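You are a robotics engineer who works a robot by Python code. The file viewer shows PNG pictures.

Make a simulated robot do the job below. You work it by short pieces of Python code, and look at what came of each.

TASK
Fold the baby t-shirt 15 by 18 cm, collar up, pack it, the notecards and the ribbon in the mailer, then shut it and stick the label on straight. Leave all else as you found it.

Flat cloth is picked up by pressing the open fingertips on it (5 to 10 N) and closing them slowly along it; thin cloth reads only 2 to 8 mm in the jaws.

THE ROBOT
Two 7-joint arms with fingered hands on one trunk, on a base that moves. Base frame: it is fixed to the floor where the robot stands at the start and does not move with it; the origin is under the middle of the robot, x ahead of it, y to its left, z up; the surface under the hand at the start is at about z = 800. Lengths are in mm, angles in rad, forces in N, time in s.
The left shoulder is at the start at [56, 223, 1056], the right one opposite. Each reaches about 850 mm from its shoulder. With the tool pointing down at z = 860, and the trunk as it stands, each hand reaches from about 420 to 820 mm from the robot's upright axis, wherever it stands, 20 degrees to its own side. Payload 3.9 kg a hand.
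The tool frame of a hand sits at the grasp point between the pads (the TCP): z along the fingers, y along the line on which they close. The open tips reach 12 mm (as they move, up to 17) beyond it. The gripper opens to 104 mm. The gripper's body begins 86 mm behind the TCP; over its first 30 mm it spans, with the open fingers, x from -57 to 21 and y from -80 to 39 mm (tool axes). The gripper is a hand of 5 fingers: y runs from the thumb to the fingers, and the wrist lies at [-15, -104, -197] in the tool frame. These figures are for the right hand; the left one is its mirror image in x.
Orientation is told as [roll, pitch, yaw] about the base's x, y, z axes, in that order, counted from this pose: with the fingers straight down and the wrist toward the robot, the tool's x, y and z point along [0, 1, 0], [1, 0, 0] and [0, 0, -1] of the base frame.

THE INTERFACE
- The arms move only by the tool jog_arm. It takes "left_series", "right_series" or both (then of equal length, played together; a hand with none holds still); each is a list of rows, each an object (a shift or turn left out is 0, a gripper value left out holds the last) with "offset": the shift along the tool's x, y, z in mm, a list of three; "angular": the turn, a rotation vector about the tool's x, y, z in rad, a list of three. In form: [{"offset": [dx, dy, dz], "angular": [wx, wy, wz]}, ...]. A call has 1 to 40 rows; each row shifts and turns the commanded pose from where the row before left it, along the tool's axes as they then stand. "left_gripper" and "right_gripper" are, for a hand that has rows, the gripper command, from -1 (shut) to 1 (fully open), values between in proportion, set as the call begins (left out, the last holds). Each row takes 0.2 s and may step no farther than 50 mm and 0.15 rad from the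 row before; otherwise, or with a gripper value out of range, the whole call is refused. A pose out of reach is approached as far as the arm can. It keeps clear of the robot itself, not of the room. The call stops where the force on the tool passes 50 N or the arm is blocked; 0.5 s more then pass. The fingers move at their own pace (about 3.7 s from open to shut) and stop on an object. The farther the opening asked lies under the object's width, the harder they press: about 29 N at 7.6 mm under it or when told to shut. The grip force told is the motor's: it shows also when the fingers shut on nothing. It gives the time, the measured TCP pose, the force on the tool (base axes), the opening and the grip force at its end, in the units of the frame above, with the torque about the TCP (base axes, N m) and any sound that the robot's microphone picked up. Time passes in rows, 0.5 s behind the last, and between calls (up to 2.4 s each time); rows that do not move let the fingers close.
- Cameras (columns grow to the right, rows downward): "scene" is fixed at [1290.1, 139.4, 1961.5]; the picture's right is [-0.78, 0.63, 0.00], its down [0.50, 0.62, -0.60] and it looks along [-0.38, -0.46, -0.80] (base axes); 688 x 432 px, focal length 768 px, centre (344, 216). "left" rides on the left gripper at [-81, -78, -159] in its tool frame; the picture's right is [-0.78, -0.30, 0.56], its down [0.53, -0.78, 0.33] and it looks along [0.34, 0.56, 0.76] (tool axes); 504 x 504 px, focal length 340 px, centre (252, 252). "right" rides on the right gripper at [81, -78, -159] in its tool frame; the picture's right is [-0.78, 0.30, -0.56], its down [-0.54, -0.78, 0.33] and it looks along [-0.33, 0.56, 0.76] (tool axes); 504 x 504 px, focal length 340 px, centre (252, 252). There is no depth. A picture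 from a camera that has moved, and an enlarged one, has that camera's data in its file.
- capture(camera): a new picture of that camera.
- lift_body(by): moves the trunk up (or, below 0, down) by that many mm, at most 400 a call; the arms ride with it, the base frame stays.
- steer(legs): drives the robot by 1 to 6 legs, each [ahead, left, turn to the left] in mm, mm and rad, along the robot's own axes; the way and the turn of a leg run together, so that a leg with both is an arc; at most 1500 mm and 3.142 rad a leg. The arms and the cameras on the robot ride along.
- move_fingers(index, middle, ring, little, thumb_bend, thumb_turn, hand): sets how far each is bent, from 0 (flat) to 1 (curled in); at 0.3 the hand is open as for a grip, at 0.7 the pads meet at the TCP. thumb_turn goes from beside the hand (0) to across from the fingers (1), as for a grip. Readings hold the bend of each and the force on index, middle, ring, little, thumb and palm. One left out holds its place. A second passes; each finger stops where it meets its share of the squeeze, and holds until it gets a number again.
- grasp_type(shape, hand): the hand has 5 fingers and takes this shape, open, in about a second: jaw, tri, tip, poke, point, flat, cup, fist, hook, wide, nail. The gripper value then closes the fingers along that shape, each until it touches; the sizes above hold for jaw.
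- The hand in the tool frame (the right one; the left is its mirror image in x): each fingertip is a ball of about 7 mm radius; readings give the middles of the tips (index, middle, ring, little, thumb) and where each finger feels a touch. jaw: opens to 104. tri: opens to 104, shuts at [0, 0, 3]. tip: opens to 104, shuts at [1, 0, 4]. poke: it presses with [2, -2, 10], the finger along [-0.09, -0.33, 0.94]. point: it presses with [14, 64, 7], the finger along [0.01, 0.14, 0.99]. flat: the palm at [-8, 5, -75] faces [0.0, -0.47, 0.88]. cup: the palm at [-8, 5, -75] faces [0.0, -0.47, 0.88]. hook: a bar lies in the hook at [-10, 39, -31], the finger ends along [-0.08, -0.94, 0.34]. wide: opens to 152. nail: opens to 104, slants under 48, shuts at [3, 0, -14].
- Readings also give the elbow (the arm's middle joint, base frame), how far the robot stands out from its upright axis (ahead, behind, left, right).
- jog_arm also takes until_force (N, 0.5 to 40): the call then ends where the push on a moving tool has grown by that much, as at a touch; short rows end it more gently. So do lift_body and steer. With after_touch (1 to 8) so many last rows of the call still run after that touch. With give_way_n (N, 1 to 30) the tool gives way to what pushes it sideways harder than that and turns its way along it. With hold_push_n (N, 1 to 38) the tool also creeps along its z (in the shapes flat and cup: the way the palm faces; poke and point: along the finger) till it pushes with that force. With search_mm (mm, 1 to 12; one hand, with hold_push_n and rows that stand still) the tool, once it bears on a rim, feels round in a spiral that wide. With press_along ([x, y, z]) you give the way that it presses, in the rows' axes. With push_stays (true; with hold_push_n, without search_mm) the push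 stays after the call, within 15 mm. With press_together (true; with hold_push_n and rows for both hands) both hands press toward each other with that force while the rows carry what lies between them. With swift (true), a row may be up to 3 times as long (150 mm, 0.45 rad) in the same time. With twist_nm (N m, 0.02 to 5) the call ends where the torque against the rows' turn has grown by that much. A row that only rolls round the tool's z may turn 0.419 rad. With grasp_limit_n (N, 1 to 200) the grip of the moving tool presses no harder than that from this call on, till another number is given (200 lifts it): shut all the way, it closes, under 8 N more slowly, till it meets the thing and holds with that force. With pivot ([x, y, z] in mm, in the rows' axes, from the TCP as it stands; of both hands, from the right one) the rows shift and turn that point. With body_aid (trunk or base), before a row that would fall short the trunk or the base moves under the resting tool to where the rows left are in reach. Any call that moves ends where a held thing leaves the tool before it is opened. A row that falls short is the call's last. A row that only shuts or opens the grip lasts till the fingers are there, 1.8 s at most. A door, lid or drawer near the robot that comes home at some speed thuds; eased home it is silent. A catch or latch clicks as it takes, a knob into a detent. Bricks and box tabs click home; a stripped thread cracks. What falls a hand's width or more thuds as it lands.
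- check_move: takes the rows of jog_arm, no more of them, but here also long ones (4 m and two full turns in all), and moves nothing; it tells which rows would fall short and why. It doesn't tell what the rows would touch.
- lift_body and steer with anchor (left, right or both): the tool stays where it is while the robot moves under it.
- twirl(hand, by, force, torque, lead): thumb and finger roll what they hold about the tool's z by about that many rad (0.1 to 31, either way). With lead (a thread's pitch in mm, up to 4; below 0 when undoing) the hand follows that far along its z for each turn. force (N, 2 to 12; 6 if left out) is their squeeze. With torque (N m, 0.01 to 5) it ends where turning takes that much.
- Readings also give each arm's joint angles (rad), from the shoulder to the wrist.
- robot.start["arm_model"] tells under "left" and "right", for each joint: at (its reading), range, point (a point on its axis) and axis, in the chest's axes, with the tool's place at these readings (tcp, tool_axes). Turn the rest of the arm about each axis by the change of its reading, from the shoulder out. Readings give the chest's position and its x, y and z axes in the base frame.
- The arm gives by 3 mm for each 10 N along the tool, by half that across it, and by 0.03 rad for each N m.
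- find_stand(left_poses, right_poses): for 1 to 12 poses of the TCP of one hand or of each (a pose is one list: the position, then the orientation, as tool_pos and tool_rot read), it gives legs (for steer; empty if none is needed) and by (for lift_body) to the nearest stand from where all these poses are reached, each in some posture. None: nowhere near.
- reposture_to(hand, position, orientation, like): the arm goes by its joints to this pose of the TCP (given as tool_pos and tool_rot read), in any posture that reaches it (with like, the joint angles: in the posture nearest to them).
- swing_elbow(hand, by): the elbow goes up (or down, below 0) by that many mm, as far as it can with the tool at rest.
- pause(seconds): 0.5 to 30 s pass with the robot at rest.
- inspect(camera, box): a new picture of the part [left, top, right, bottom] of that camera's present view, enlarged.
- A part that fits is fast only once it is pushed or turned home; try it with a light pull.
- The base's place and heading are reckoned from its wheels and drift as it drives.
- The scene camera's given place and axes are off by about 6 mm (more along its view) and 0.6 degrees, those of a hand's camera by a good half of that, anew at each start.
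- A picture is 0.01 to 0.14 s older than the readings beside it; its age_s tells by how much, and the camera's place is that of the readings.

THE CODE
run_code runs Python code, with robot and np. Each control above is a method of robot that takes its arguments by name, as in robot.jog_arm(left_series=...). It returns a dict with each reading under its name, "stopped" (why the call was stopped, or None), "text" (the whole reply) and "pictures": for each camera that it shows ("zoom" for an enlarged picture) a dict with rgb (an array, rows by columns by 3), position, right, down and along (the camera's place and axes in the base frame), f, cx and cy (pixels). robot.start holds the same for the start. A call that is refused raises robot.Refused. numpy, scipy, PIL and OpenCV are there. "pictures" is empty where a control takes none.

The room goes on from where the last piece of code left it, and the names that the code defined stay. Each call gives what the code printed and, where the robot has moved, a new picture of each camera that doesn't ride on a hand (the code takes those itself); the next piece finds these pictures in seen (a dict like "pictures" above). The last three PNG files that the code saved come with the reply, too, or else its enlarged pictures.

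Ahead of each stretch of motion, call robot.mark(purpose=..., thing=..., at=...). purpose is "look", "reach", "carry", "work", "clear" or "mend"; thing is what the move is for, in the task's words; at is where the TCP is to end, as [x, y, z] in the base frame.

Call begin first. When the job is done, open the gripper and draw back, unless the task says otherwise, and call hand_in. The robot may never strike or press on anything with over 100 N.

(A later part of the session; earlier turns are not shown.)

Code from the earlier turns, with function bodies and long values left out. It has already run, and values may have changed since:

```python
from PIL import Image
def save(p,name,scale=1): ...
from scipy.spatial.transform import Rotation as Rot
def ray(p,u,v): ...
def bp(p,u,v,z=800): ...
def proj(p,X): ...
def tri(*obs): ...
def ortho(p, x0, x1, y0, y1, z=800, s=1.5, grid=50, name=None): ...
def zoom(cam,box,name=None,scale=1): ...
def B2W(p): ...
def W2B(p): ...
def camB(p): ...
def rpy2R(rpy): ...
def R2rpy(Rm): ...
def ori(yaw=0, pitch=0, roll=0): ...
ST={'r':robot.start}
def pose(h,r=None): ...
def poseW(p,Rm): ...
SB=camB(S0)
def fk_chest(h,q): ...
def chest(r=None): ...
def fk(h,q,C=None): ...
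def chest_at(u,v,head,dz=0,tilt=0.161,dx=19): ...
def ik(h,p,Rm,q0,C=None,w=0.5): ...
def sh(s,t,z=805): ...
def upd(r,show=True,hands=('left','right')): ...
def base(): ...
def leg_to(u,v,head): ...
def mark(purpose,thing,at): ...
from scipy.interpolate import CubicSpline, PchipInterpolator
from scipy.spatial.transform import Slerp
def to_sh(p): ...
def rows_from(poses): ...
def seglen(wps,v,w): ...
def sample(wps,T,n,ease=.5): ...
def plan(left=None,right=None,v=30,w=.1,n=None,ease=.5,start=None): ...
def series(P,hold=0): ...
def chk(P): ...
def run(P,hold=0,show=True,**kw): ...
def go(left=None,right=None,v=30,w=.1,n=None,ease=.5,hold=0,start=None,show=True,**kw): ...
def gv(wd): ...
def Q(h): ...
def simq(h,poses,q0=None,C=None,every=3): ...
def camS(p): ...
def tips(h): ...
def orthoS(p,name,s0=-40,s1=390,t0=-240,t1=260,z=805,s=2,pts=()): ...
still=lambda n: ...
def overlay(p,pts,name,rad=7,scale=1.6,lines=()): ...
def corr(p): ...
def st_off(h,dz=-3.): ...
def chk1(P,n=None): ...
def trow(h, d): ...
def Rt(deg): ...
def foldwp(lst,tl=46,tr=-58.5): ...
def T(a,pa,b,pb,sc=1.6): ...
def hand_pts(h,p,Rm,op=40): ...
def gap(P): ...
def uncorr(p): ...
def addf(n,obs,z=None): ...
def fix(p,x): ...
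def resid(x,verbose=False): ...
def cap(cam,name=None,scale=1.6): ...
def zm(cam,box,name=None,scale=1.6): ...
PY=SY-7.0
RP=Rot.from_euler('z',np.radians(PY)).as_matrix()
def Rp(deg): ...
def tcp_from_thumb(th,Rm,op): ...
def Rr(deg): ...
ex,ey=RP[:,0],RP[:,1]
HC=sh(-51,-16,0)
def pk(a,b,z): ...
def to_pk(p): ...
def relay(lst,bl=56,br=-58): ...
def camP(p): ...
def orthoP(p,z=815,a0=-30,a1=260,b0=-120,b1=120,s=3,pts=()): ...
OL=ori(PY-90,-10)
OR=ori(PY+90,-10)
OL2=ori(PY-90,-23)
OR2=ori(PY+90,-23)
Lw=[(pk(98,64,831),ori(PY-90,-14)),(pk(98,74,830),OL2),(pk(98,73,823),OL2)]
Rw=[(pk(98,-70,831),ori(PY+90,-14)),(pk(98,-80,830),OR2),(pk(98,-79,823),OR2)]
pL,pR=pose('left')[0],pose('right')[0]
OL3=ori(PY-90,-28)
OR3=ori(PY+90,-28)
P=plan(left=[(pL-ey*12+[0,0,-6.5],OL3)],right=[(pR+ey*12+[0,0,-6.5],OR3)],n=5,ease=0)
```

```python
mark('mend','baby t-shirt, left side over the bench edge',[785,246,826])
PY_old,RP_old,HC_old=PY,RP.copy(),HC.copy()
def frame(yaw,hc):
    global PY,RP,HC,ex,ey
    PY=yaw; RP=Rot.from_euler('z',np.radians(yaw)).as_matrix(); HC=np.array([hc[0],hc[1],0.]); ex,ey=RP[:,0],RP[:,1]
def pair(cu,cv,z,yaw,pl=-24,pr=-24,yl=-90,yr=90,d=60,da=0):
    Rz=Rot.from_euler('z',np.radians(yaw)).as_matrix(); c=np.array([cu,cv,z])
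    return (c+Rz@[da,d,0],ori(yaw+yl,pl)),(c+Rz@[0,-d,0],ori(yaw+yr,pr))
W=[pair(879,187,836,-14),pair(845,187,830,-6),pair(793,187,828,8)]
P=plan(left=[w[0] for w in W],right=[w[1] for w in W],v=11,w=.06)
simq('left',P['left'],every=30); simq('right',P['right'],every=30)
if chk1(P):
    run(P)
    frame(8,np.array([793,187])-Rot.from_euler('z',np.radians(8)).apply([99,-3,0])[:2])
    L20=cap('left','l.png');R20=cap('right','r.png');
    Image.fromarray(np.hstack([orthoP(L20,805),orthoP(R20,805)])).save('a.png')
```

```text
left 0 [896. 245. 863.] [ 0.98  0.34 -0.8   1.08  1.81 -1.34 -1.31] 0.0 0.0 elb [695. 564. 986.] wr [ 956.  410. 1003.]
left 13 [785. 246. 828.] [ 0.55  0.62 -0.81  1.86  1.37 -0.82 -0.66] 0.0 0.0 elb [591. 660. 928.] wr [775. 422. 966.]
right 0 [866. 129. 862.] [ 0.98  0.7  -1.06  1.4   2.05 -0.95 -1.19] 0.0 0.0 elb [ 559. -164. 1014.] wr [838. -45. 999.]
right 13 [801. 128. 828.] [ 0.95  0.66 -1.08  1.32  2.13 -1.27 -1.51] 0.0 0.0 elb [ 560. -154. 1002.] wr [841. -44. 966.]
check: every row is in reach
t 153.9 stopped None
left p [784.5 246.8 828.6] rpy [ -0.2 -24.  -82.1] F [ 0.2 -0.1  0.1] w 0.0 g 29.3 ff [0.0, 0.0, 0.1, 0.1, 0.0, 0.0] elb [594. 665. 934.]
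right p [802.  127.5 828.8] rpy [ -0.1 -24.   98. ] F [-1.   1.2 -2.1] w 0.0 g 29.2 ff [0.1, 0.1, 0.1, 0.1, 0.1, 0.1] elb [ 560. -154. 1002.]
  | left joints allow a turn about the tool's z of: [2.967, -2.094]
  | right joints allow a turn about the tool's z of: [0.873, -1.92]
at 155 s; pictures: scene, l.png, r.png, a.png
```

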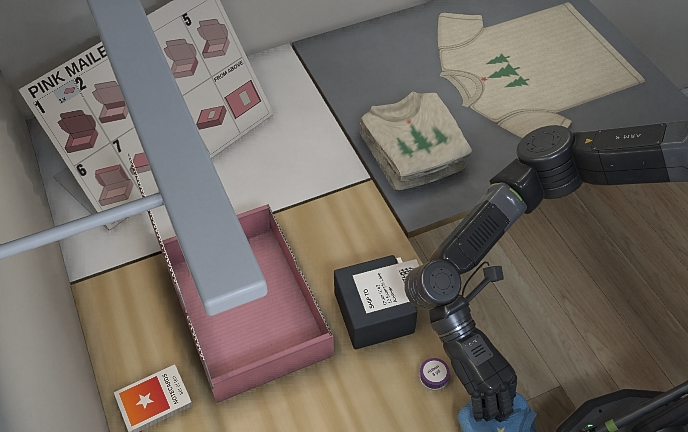

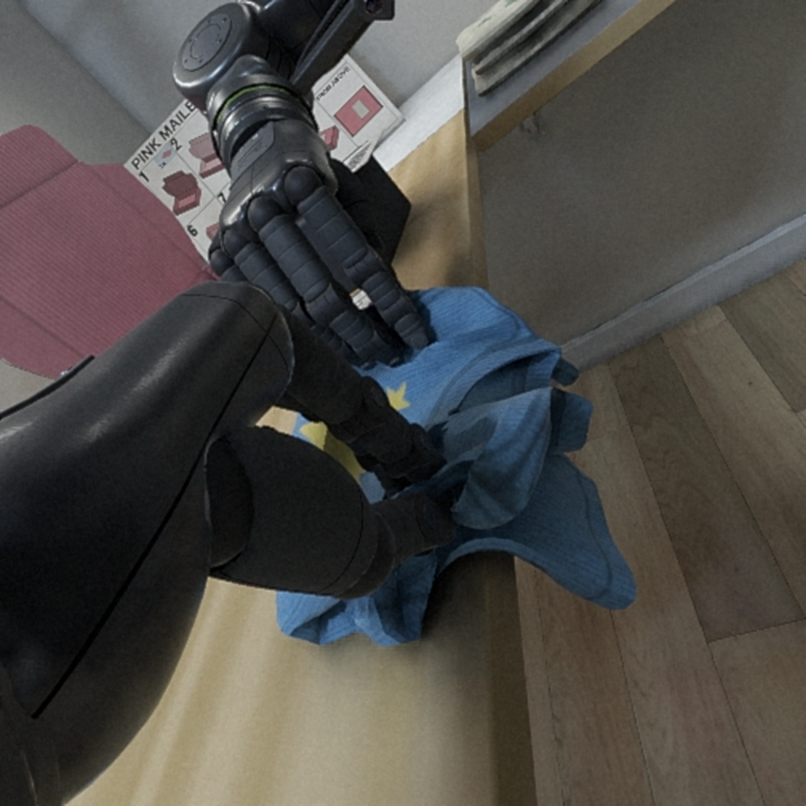

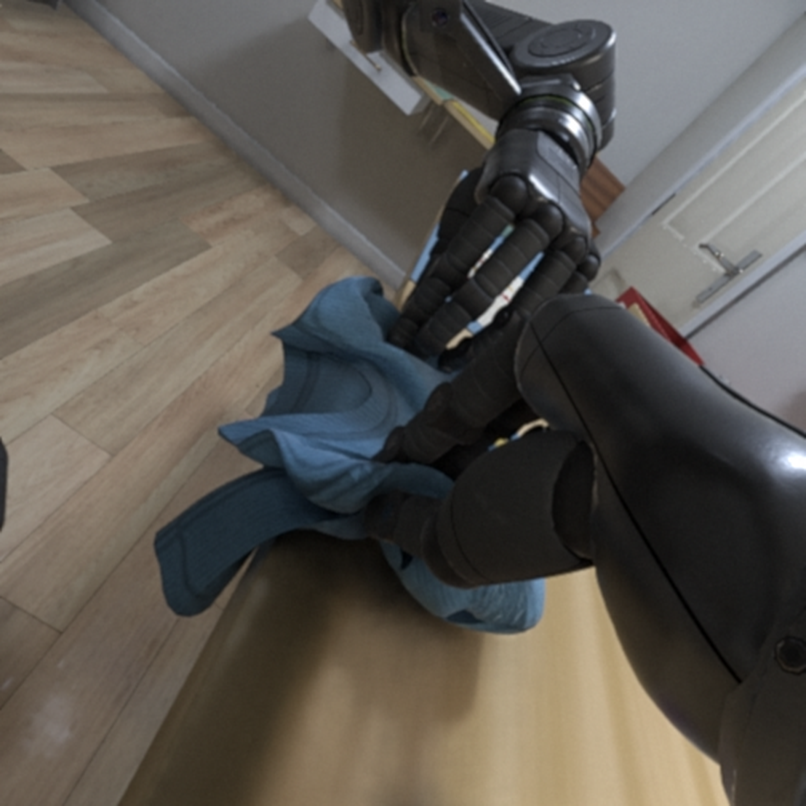

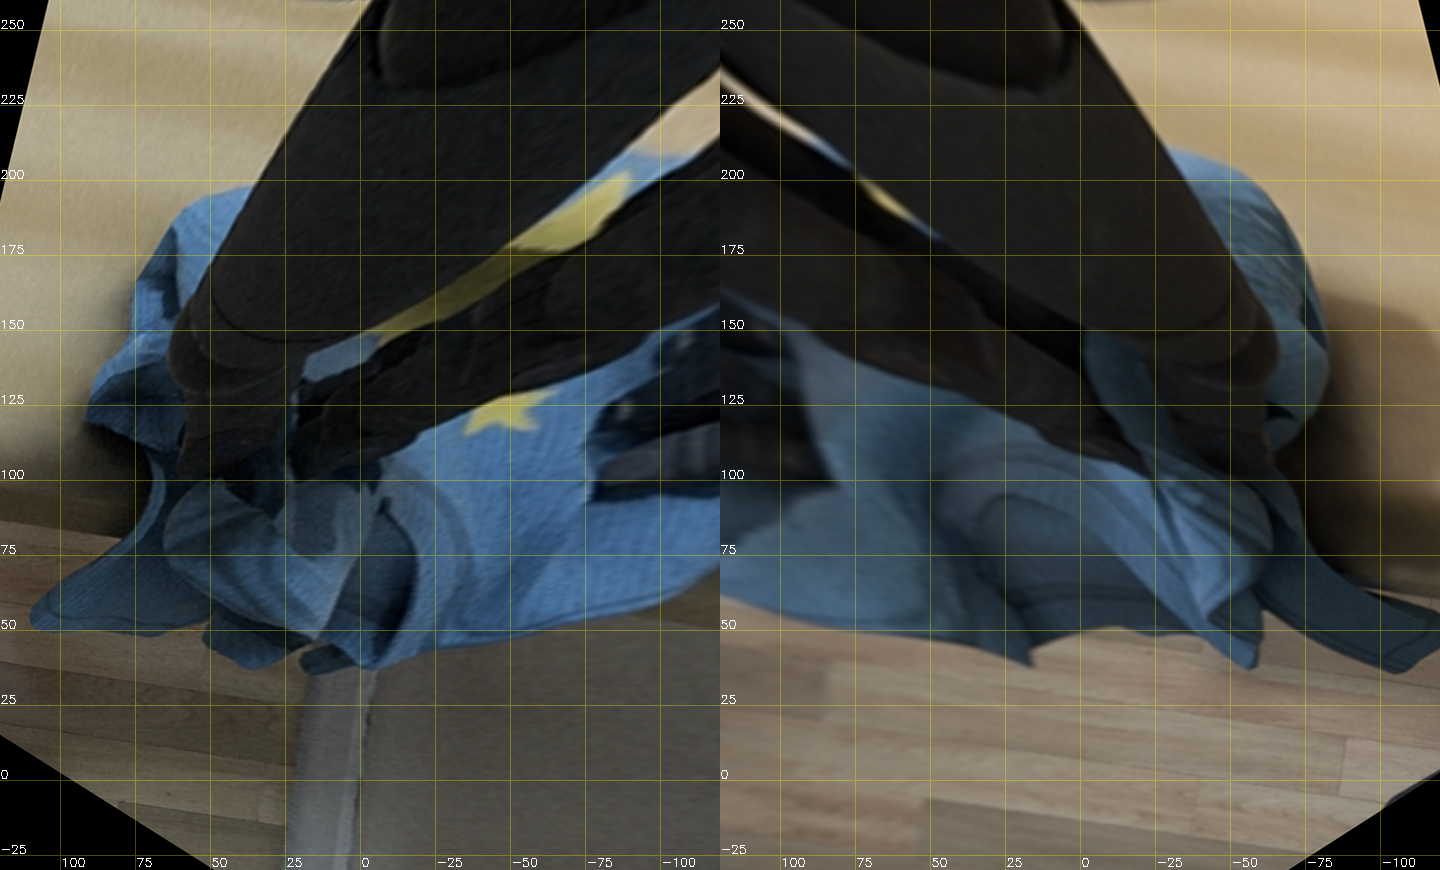

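```python
zl=zm('left',[230,270,410,450],'l.png',2)
def onb(p,u,v,b,sc=1.6):
    q=camP(p); d=ray(q,u/sc,v/sc); o=q['position']; return o+d*(b-o[1])/d[1]
for px in [(422,638),(430,595),(445,565),(480,550),(515,556),(560,587),(610,607),(634,595)]:
    print(px,[onb(L20,*px,b).round(0).tolist() for b in(70,80)])
for px in [(516,600),(522,700)]: print('table lower edge',bp(L20,px[0]/1.6,px[1]/1.6,771))
for px in [(462,640),(476,790)]: print('table top edge',bp(L20,px[0]/1.6,px[1]/1.6,801))
print([to_pk(t).round(0).tolist() for t in tips('left')],HC)
```

```text
(422, 638) [[139.0, 70.0, 776.0], [130.0, 80.0, 790.0]]
(430, 595) [[120.0, 70.0, 796.0], [112.0, 80.0, 808.0]]
(445, 565) [[106.0, 70.0, 806.0], [99.0, 80.0, 817.0]]
(480, 550) [[92.0, 70.0, 804.0], [87.0, 80.0, 816.0]]
(515, 556) [[85.0, 70.0, 794.0], [80.0, 80.0, 806.0]]
(560, 587) [[82.0, 70.0, 767.0], [77.0, 80.0, 782.0]]
(610, 607) [[74.0, 70.0, 743.0], [70.0, 80.0, 759.0]]
(634, 595) [[63.0, 70.0, 744.0], [60.0, 80.0, 760.0]]
table lower edge [782.51 258.65 771.  ]
table lower edge [783.97 293.69 771.  ]
table top edge [786.57 285.64 801.  ]
table top edge [783.04 325.78 801.  ]
[[92.0, 49.0, 826.0], [104.0, 49.0, 827.0], [127.0, 61.0, 829.0], [142.0, 60.0, 840.0], [99.0, 64.0, 821.0]] [694.55 176.19   0.  ]
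at 155 s; pictures: l.png
```

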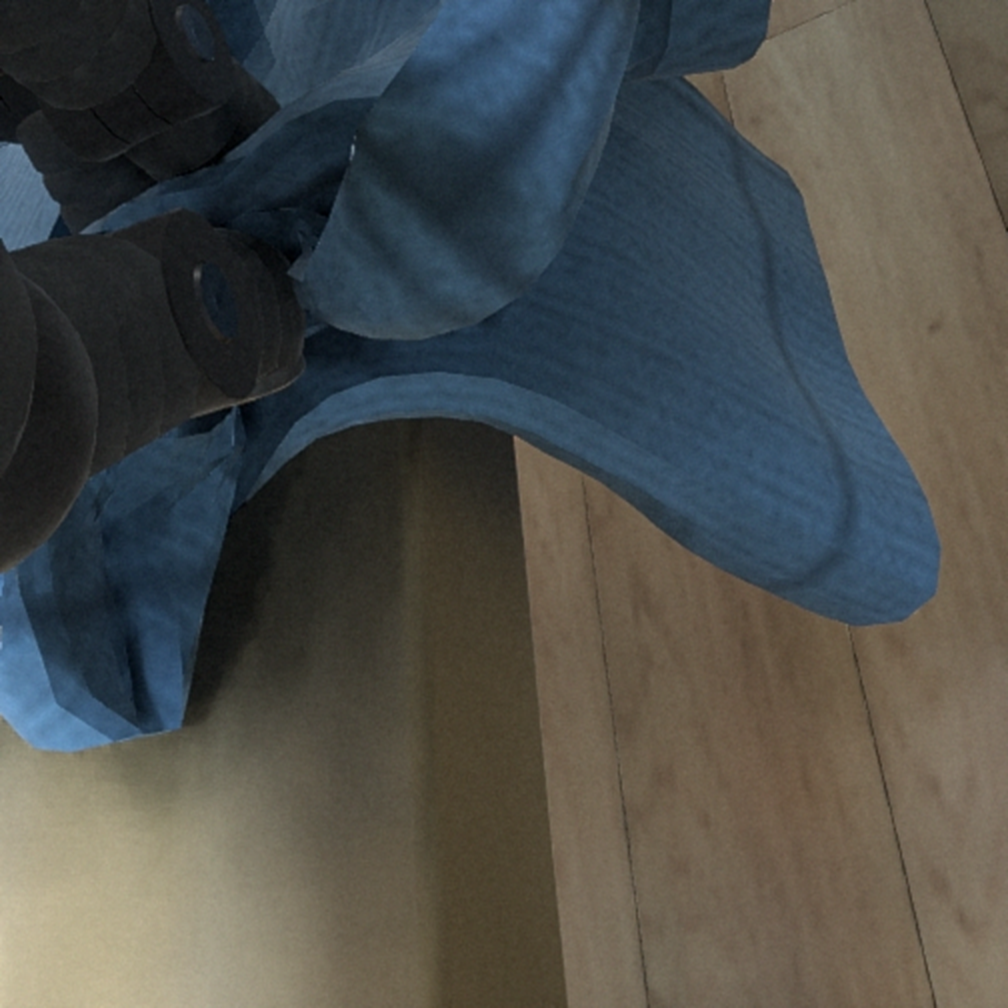

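```python
def thumb_path(h,keys,op0,op1,n):
    # keys: (row, thumb position, R); opening ramps 5.6 mm a row
    ks=np.array([k[0] for k in keys],float); Pp=PchipInterpolator(ks,np.array([k[1] for k in keys])); Sl=Slerp(ks,Rot.from_matrix(np.array([k[2] for k in keys])))
    out=[pose(h)]
    for i in range(1,n+1):
        o=min(op1,op0+5.6*i) if op1>op0 else max(op1,op0-5.6*i)
        Rm=Sl(i).as_matrix(); out.append((tcp_from_thumb(Pp(i),Rm,o),Rm))
    return {h:out}
th0=tips('left')[4]
OS=ori(-66,-58)
keys=[(0,th0,pose('left')[1]),(4,pk(97,85,826),ori(-80,-32)),(8,pk(92,101,816),ori(-72,-48)),(12,np.array([772.5,290,792]),OS)]
P=thumb_path('left',keys,2,54,12)
simq('left',P['left'],every=4)
for p,Rm in P['left'][::3]:
    hp=hand_pts('left',p,Rm,54); over=hp[(hp[:,0]+hp[:,3]>782)]; print(p.round(0),'min z over table',(over[:,2]-over[:,3]).min().round(0))
if chk1(P):
    run(P,left_gripper=gv(54))
    print([t.round(0).tolist() for t in tips('left')])
    L21=cap('left','l.png');R21=cap('right','r.png')
```

```text
left 0 [785. 247. 829.] [ 0.58  0.64 -0.84  1.86  1.39 -0.8  -0.66] 0.0 0.0 elb [595. 664. 933.] wr [776. 423. 966.]
left 4 [781. 259. 839.] [ 0.47  0.69 -0.76  1.89  1.54 -0.68 -0.82] 0.0 0.0 elb [567. 682. 927.] wr [763. 451. 951.]
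left 8 [777. 271. 841.] [ 0.15  0.61 -0.51  1.89  1.86 -0.56 -1.28] 0.0 0.0 elb [490. 674. 889.] wr [725. 482. 896.]
left 12 [779. 275. 823.] [-0.03  0.4  -0.32  1.79  2.06 -0.66 -1.68] 0.0 0.0 elb [433. 623. 856.] wr [702. 485. 839.]
[785. 247. 829.] min z over table 804.0
[782. 256. 837.] min z over table 810.0
[779. 266. 842.] min z over table 809.0
[778. 271. 840.] min z over table 830.0
[779. 275. 823.] min z over table 813.0
check: every row is in reach
t 158.0 stopped None
left p [776.5 277.4 828.5] rpy [  0.6 -58.4 -66.2] F [-3.5  3.3 12.5] w 48.6 g 0.0 ff [0.0, 0.1, 0.0, 0.0, 12.8, 0.0] elb [433. 630. 861.]
  | left joints allow a turn about the tool's z of: [5.061, -1.745]
[[779.0, 255.0, 855.0], [795.0, 262.0, 855.0], [809.0, 272.0, 857.0], [819.0, 286.0, 867.0], [772.0, 289.0, 805.0]]
at 158 s; pictures: scene, l.png, r.png
```

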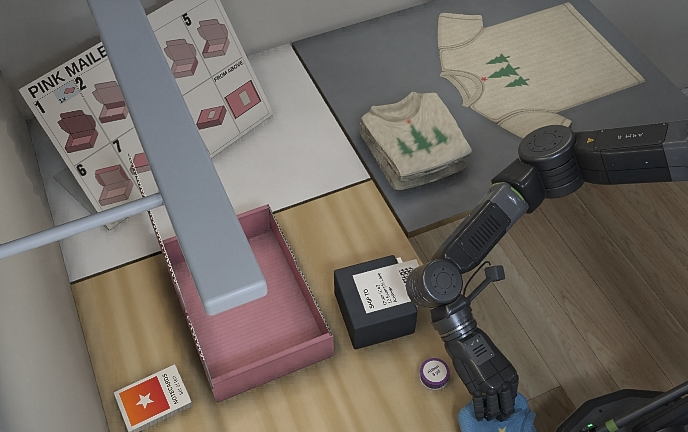

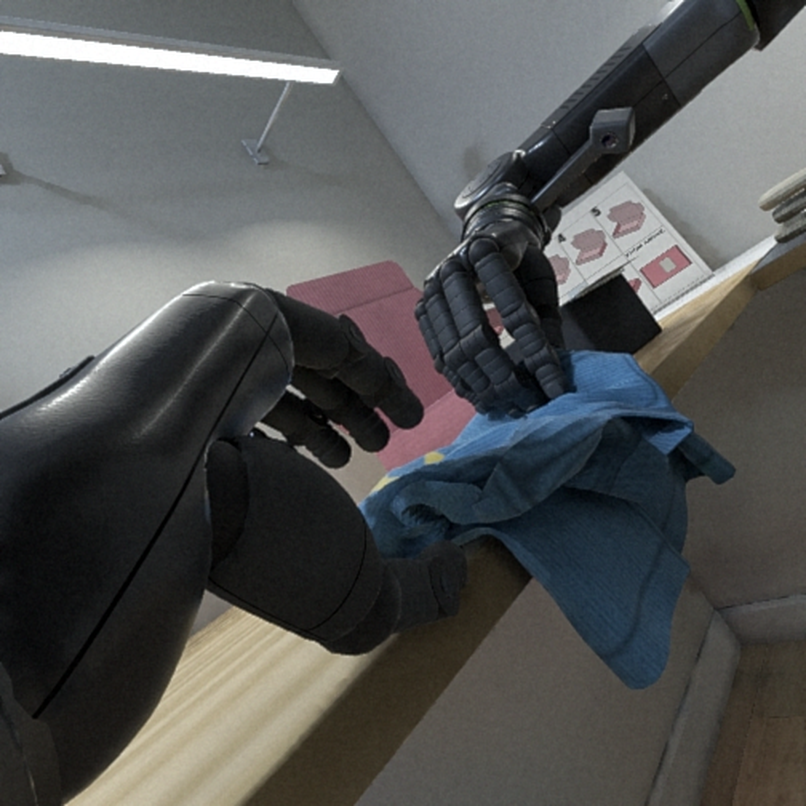

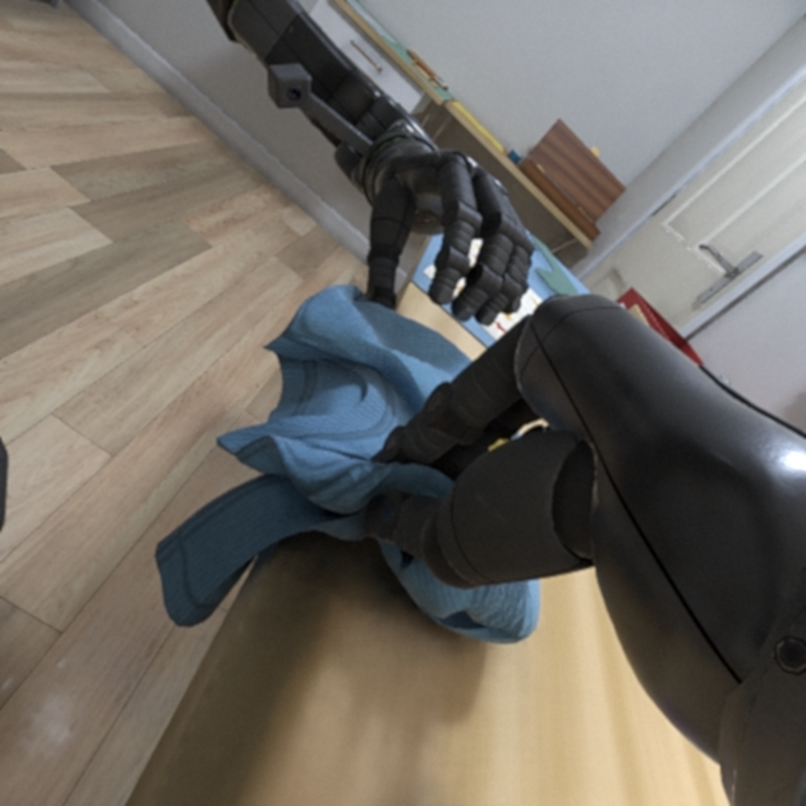

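```python
zl=zm('left',[230,270,410,450],'l.png',2)
def onv(p,u,v,val,ax=1,sc=1.6):
    d=ray(p,u/sc,v/sc); o=p['position']; return o+d*(val-o[ax])/d[ax]
for px in [(470,535),(490,533),(505,548),(530,578),(580,635),(630,685)]:
    print(px,[onv(L21,*px,b).round(0).tolist() for b in(255,265)])
print('table top edge',[bp(L21,u/1.6,v/1.6,801).round(1) for u,v in[(300,745),(375,655)]],'cam',L21['position'])
# lamp: its long edges lie in planes through each camera
def plane(p,a,b,sc): 
    n=np.cross(ray(p,a[0]/sc,a[1]/sc),ray(p,b[0]/sc,b[1]/sc)); n/=np.linalg.norm(n); return n,n@p['position']
n1,d1=plane(L21,(0,42),(338,77),1.6); n2,d2=plane(SB,(240,305),(128,30),1)
A=np.array([n1,n2,[0,1,0]]); print('lamp axis',[np.linalg.solve(A,[d1,d2,v]).round(0) for v in(0,-300)])
print('wall plate',onv(L21,255,152,1365,0))
```

```text
(470, 535) [[790.0, 255.0, 803.0], [779.0, 265.0, 805.0]]
(490, 533) [[780.0, 255.0, 800.0], [770.0, 265.0, 803.0]]
(505, 548) [[778.0, 255.0, 793.0], [768.0, 265.0, 797.0]]
(530, 578) [[776.0, 255.0, 780.0], [766.0, 265.0, 784.0]]
(580, 635) [[771.0, 255.0, 755.0], [761.0, 265.0, 761.0]]
(630, 685) [[764.0, 255.0, 734.0], [755.0, 265.0, 741.0]]
table top edge [array([768.6, 356.4, 801. ]), array([775.2, 324.8, 801. ])] cam [635.31 404.19 843.5 ]
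lamp axis [array([1166.,    0., 1509.]), array([1165., -300., 1514.])]
wall plate [1365.   -389.07 1527.42]
at 158 s; pictures: l.png
```

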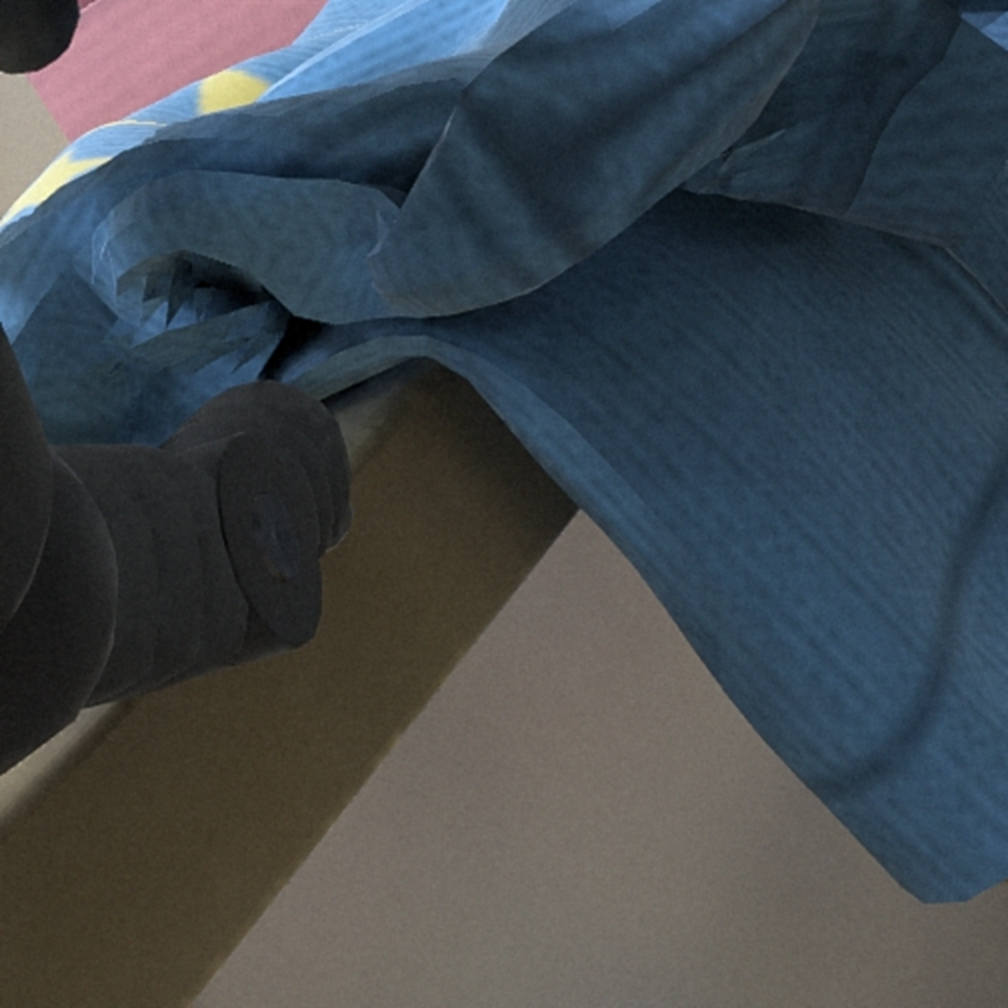

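```python
cmd=P['left'][-1]
OS2=ori(-56,-65)
keys=[(0,np.array([772.5,290,792]),OS),(2,np.array([763,293,790]),OS),(6,np.array([762,292,765]),ori(-60,-62)),(10,np.array([775,284,747]),OS2),(13,np.array([779,262,747]),OS2),(16,np.array([779,241,748]),OS2)]
P=thumb_path('left',keys,54,103,16); P['left'][0]=cmd
simq('left',P['left'],every=8)
if chk1(P):
    run(P,left_gripper=1.0)
    print([t.round(0).tolist() for t in tips('left')])
    L21=cap('left','l.png');R21=cap('right','r.png')
```

```text
left 0 [779. 275. 823.] [-0.02  0.42 -0.34  1.78  2.09 -0.64 -1.7 ] 0.0 0.0 elb [436. 628. 859.] wr [702. 485. 839.]
left 8 [780. 270. 806.] [-0.13  0.24 -0.24  1.72  2.16 -0.67 -1.94] 0.0 0.0 elb [396. 578. 844.] wr [674. 467. 801.]
left 16 [792. 222. 803.] [-0.08  0.11 -0.28  1.64  2.13 -0.63 -2.02] 0.0 0.0 elb [405. 536. 836.] wr [679. 416. 792.]
check: every row is in reach
t 162.0 stopped None
left p [791.6 221.9 802.9] rpy [ -0.1 -65.  -55.6] F [-0.5 -0.2 -0.3] w 96.8 g 0.1 ff [0.0, 0.0, 0.0, 0.0, 0.0, 0.0] elb [403. 533. 836.]
  | left joints allow a turn about the tool's z of: [5.236, -1.047]
[[802.0, 196.0, 855.0], [817.0, 204.0, 854.0], [828.0, 216.0, 858.0], [830.0, 240.0, 863.0], [778.0, 242.0, 748.0]]
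at 164 s; pictures: scene, l.png, r.png
```

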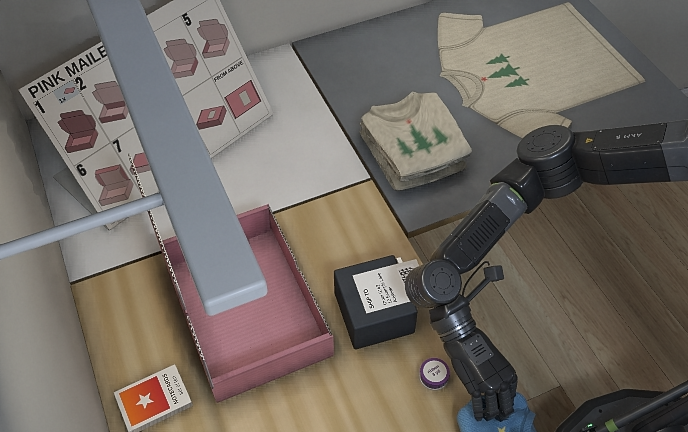

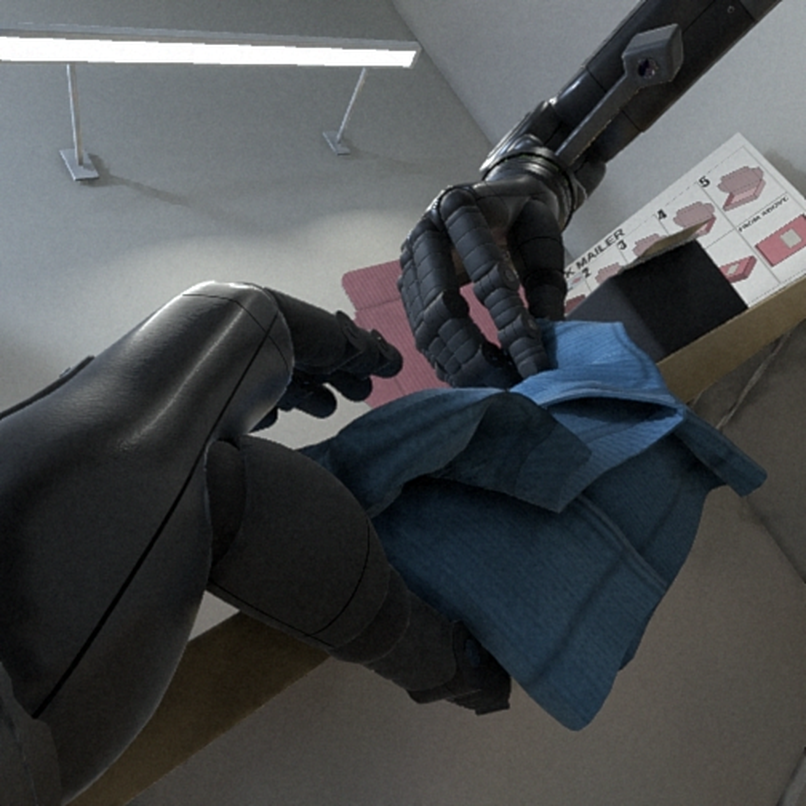

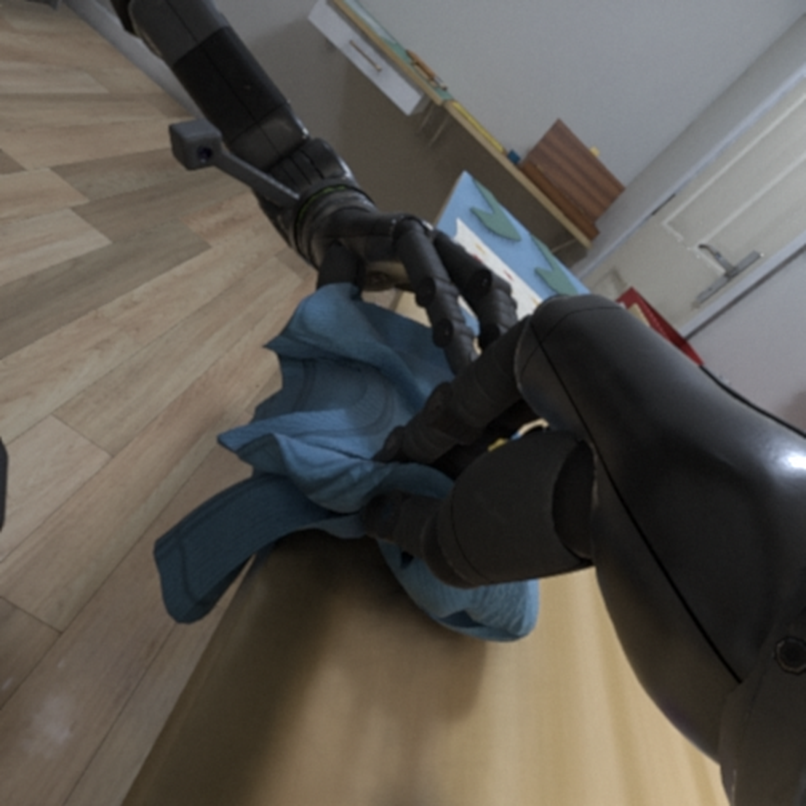

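```python
th0=tips('left')[4]
keys=[(0,th0,pose('left')[1]),(2,np.array([772,233,749]),OS2),(4,np.array([764,232,757]),OS2),(9,np.array([764,233,788]),OS2),(12,np.array([765,234,802]),ori(-60,-64))]
P=thumb_path('left',keys,103,46,12)
print(gap(P))
if chk1(P):
    run(P,left_gripper=gv(46))
    print([t.round(0).tolist() for t in tips('left')])
    L21=cap('left','l.png');R21=cap('right','r.png')
```

```text
[41. 38. 37. 38. 39. 39. 40. 41. 43. 44. 45. 46. 47.]
check: every row is in reach
t 169.1 stopped None
left p [770.6 225.6 830.5] rpy [  0.4 -64.  -60.2] F [-0.1 -0.4 -0.2] w 20.0 g 0.2 ff [0.0, 0.1, 0.0, 0.1, 0.1, 0.0] elb [405. 570. 841.]
  | left joints allow a turn about the tool's z of: [5.061, -1.745]
[[771.0, 213.0, 842.0], [785.0, 222.0, 844.0], [796.0, 235.0, 840.0], [805.0, 251.0, 847.0], [768.0, 231.0, 813.0]]
at 169 s; pictures: scene, l.png, r.png
```

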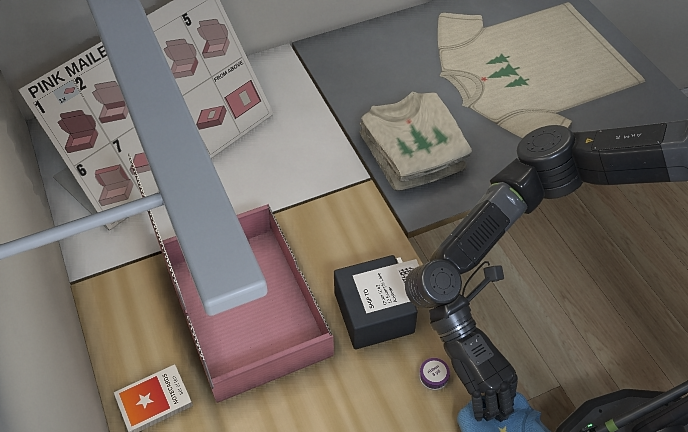

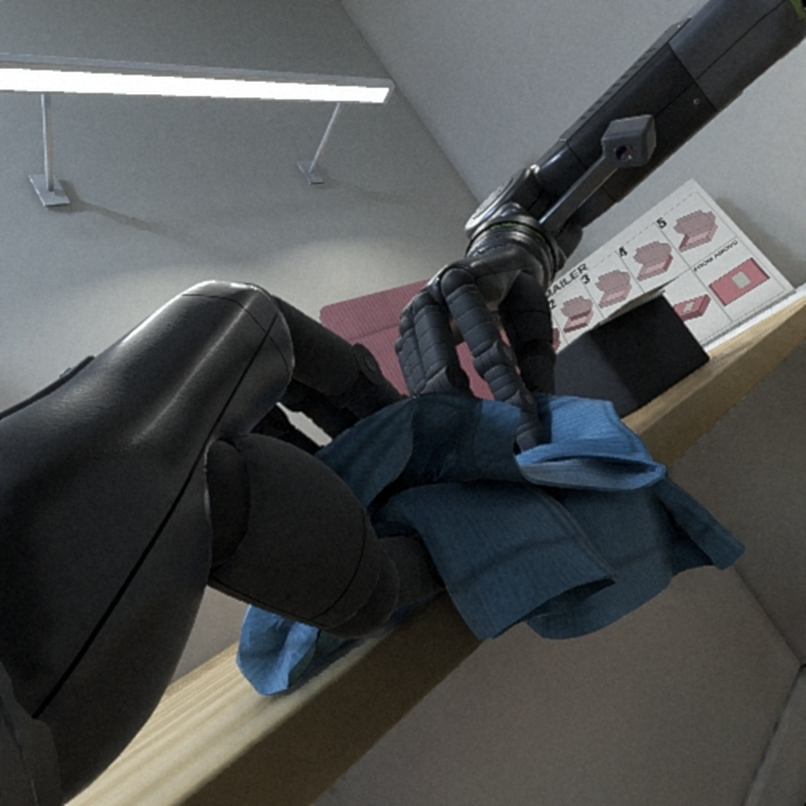

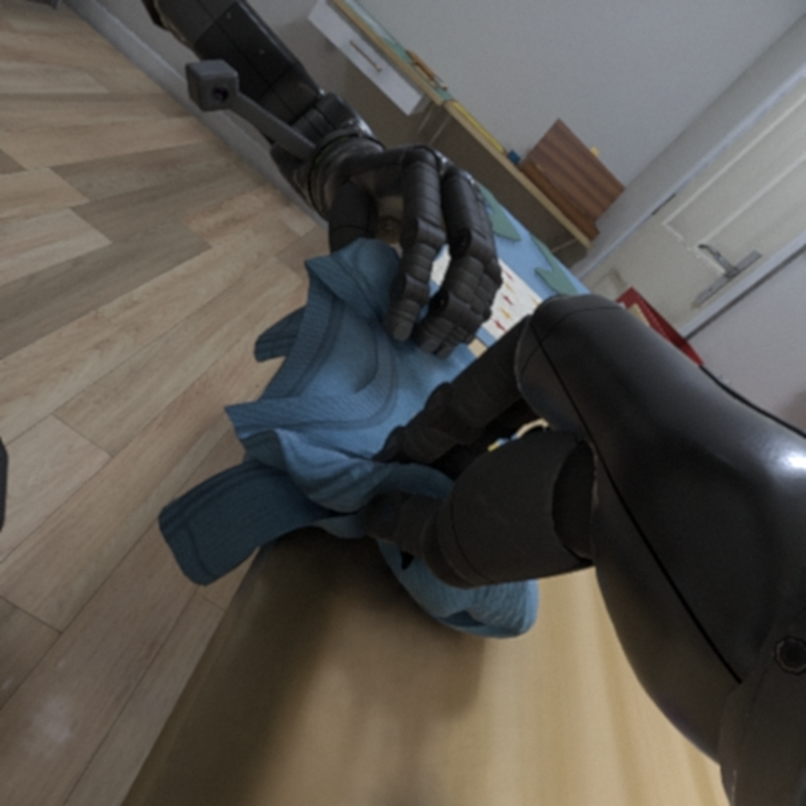

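```python
for px in [(385,500),(440,570),(480,640),(615,580),(545,490),(270,692),(240,660)]:
    print(px,[onv(L21,*px,b).round(0).tolist() for b in(200,240,250,260)])
zl=zm('left',[130,220,430,450],'l.png',2)
print(ST['r']['left_bend'],ST['r']['left_fingertips'])
```

```text
(385, 500) [[831.0, 200.0, 837.0], [768.0, 240.0, 835.0], [753.0, 250.0, 834.0], [737.0, 260.0, 833.0]]
(440, 570) [[821.0, 200.0, 798.0], [761.0, 240.0, 807.0], [747.0, 250.0, 809.0], [732.0, 260.0, 812.0]]
(480, 640) [[822.0, 200.0, 765.0], [762.0, 240.0, 784.0], [747.0, 250.0, 788.0], [732.0, 260.0, 793.0]]
(615, 580) [[739.0, 200.0, 776.0], [704.0, 240.0, 791.0], [695.0, 250.0, 795.0], [686.0, 260.0, 799.0]]
(545, 490) [[744.0, 200.0, 810.0], [707.0, 240.0, 816.0], [697.0, 250.0, 817.0], [688.0, 260.0, 818.0]]
(270, 692) [[1145.0, 200.0, 754.0], [992.0, 240.0, 776.0], [953.0, 250.0, 781.0], [915.0, 260.0, 787.0]]
(240, 660) [[1187.0, 200.0, 789.0], [1021.0, 240.0, 800.0], [980.0, 250.0, 803.0], [938.0, 260.0, 806.0]]
[0.65, 0.63, 0.68, 0.68, 0.61, 1.0] [[-5.7, 15.0, 4.6], [10.5, 16.2, 3.6], [26.5, 10.1, 0.2], [42.8, 12.7, -11.5], [0.4, -18.6, 2.9]]
at 169 s; pictures: l.png
```

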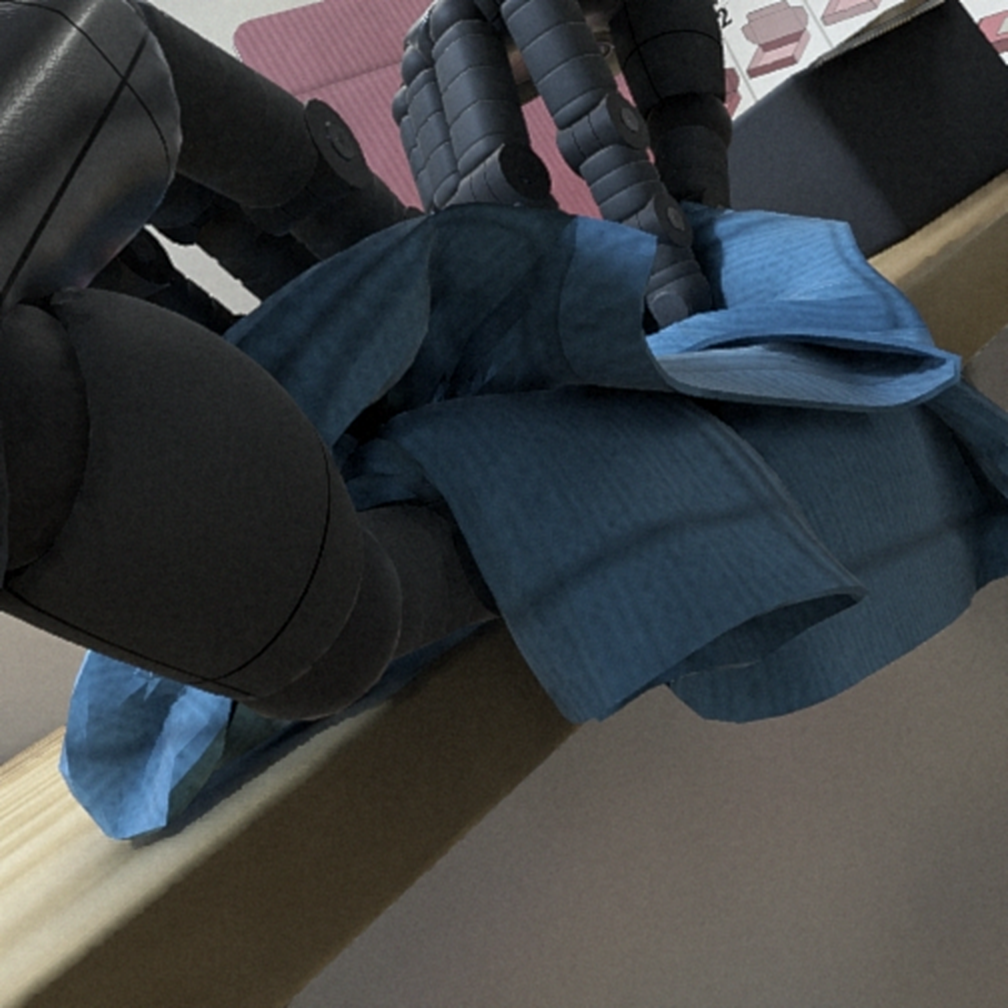

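```python
r=upd(robot.jog_arm(left_series=[trow('left',[0.5,1.0,-1.0])]*4+still(1),left_gripper=-1),hands=('left',))
print(ST['r']['left_fingertips'])
mark('carry','baby t-shirt',[1100,-221,822])
# pair pose: centre, yaw; left pinch is 17 mm nearer the hem than the right
def pair2(cu,cv,z,yaw,pl,pr,yl=-78,yr=88,d=55,tilt=0):
    Rz=Rot.from_euler('z',np.radians(yaw)).as_matrix(); Ty=Rz@Rot.from_euler('y',np.radians(tilt)).as_matrix()@Rz.T; c=np.array([cu,cv,z])
    return (c+Ty@Rz@[-16,d,0],Ty@ori(yaw+yl,pl)),(c+Ty@Rz@[0,-d,0],Ty@ori(yaw+yr,pr))
W=[pair2(795,183,850,8,-56,-24,-70,90,54),pair2(800,185,895,9,-42,-22,-75,89,55),pair2(810,190,935,10,-30,-20,-80,88,56)]
P=plan(left=[w[0] for w in W],right=[w[1] for w in W],v=12,w=.07)
print(gap(P))
if chk1(P):
    run(P)
    L22=cap('left','l.png');R22=cap('right','r.png')
```

```text
t 170.7 stopped None
left p [772.7 229.2 827.1] rpy [  0.4 -64.  -60.2] F [-0.2 -0.5 -0.1] w 3.7 g 28.3 ff [0.0, 0.0, 0.0, 0.0, 0.1, 0.0] elb [405. 569. 841.]
  | left joints allow a turn about the tool's z of: [5.061, -1.745]
[[-5.8, 9.1, 4.1], [9.7, 9.0, 2.6], [28.1, 4.0, 0.1], [42.7, 6.1, -11.6], [-1.2, -6.5, 1.2]]
[49. 50. 50. 49. 48. 47. 45. 45. 44. 44. 43.]
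check: every row is in reach
t 174.6 stopped None
left p [784.6 242.4 934. ] rpy [  0.1 -30.1 -69.9] F [-0.3 -0.7 -0.2] w 0.0 g 29.2 ff [0.0, 0.1, 0.1, 0.0, 0.0, 0.1] elb [587. 661. 928.]
right p [820.7 135.5 934.3] rpy [ -0.1 -20.2  97.9] F [-1.5  2.1 -2.2] w 0.0 g 29.2 ff [0.1, 0.0, 0.0, 0.0, 0.1, 0.0] elb [ 586. -160. 1051.]
  | left joints allow a turn about the tool's z of: [3.491, -1.571]
  | right joints allow a turn about the tool's z of: [3.84, -1.92]
at 176 s; pictures: scene, l.png, r.png
```

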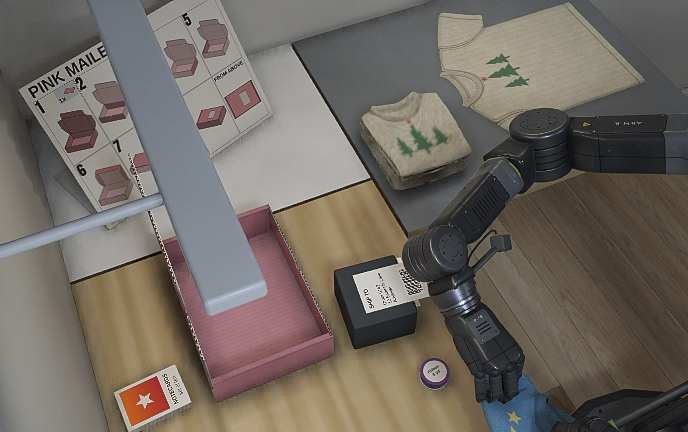

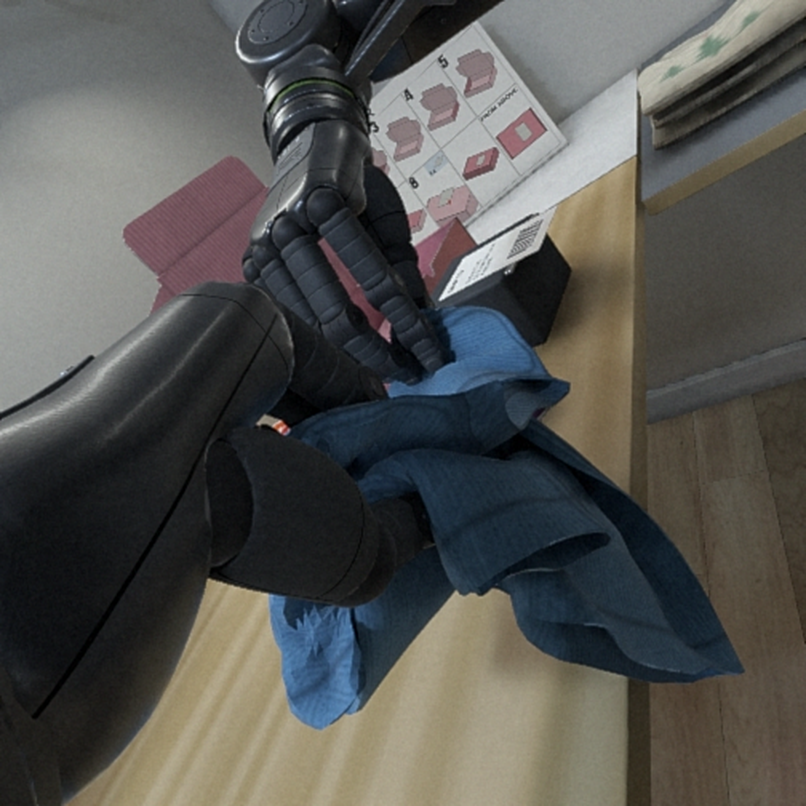

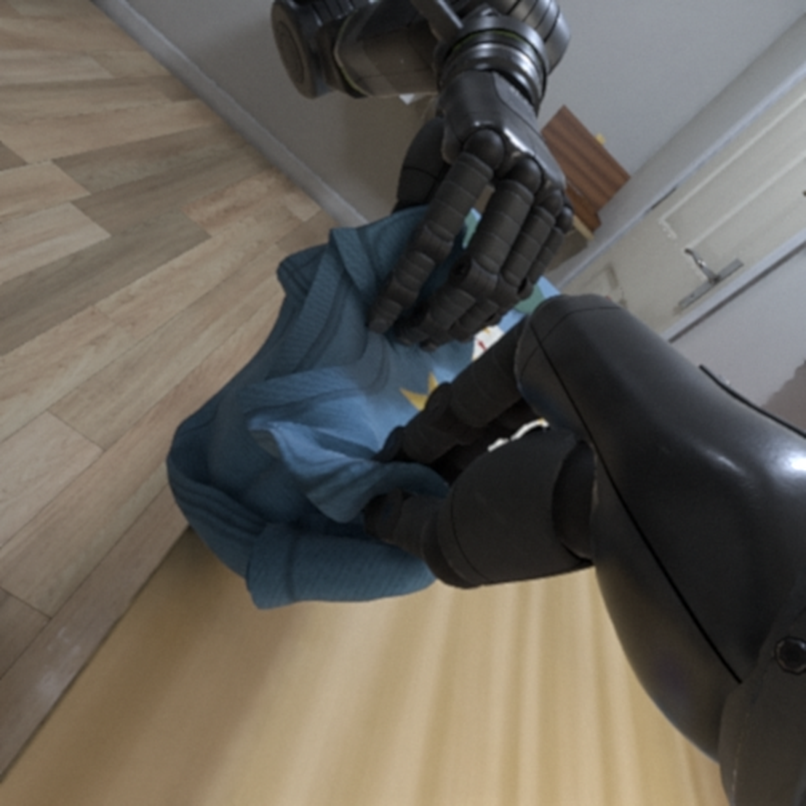

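```python
zl=zm('left',[160,180,480,470],'l.png',2); zr=zm('right',[80,120,380,400],'r.png',2); zs=zm('scene',[450,350,600,432],'a.png',1.5)
print(ST['r']['right_fingertips'],ST['r']['left_fingertips'])
print(T(L22,(742,672),R22,(168,465)),T(L22,(742,672),R22,(255,608)))
```

```text
[[7.2, 6.6, 5.0], [-11.3, 5.4, 4.8], [-26.1, -2.7, -1.8], [-41.9, 2.1, -11.9], [1.2, -7.4, 3.1]] [[-6.8, 7.7, 4.8], [10.8, 7.6, 3.7], [28.2, -0.3, 1.3], [43.3, 2.0, -12.7], [-2.0, -6.8, 2.0]]
(array([745.09, 222.34, 764.37]), [np.float64(2.7526070143148815), np.float64(2.7526070143146892)]) (array([803.56, 194.74, 720.22]), [np.float64(45.95653907411528), np.float64(45.956539074115156)])
at 176 s; pictures: l.png, r.png, a.png
```

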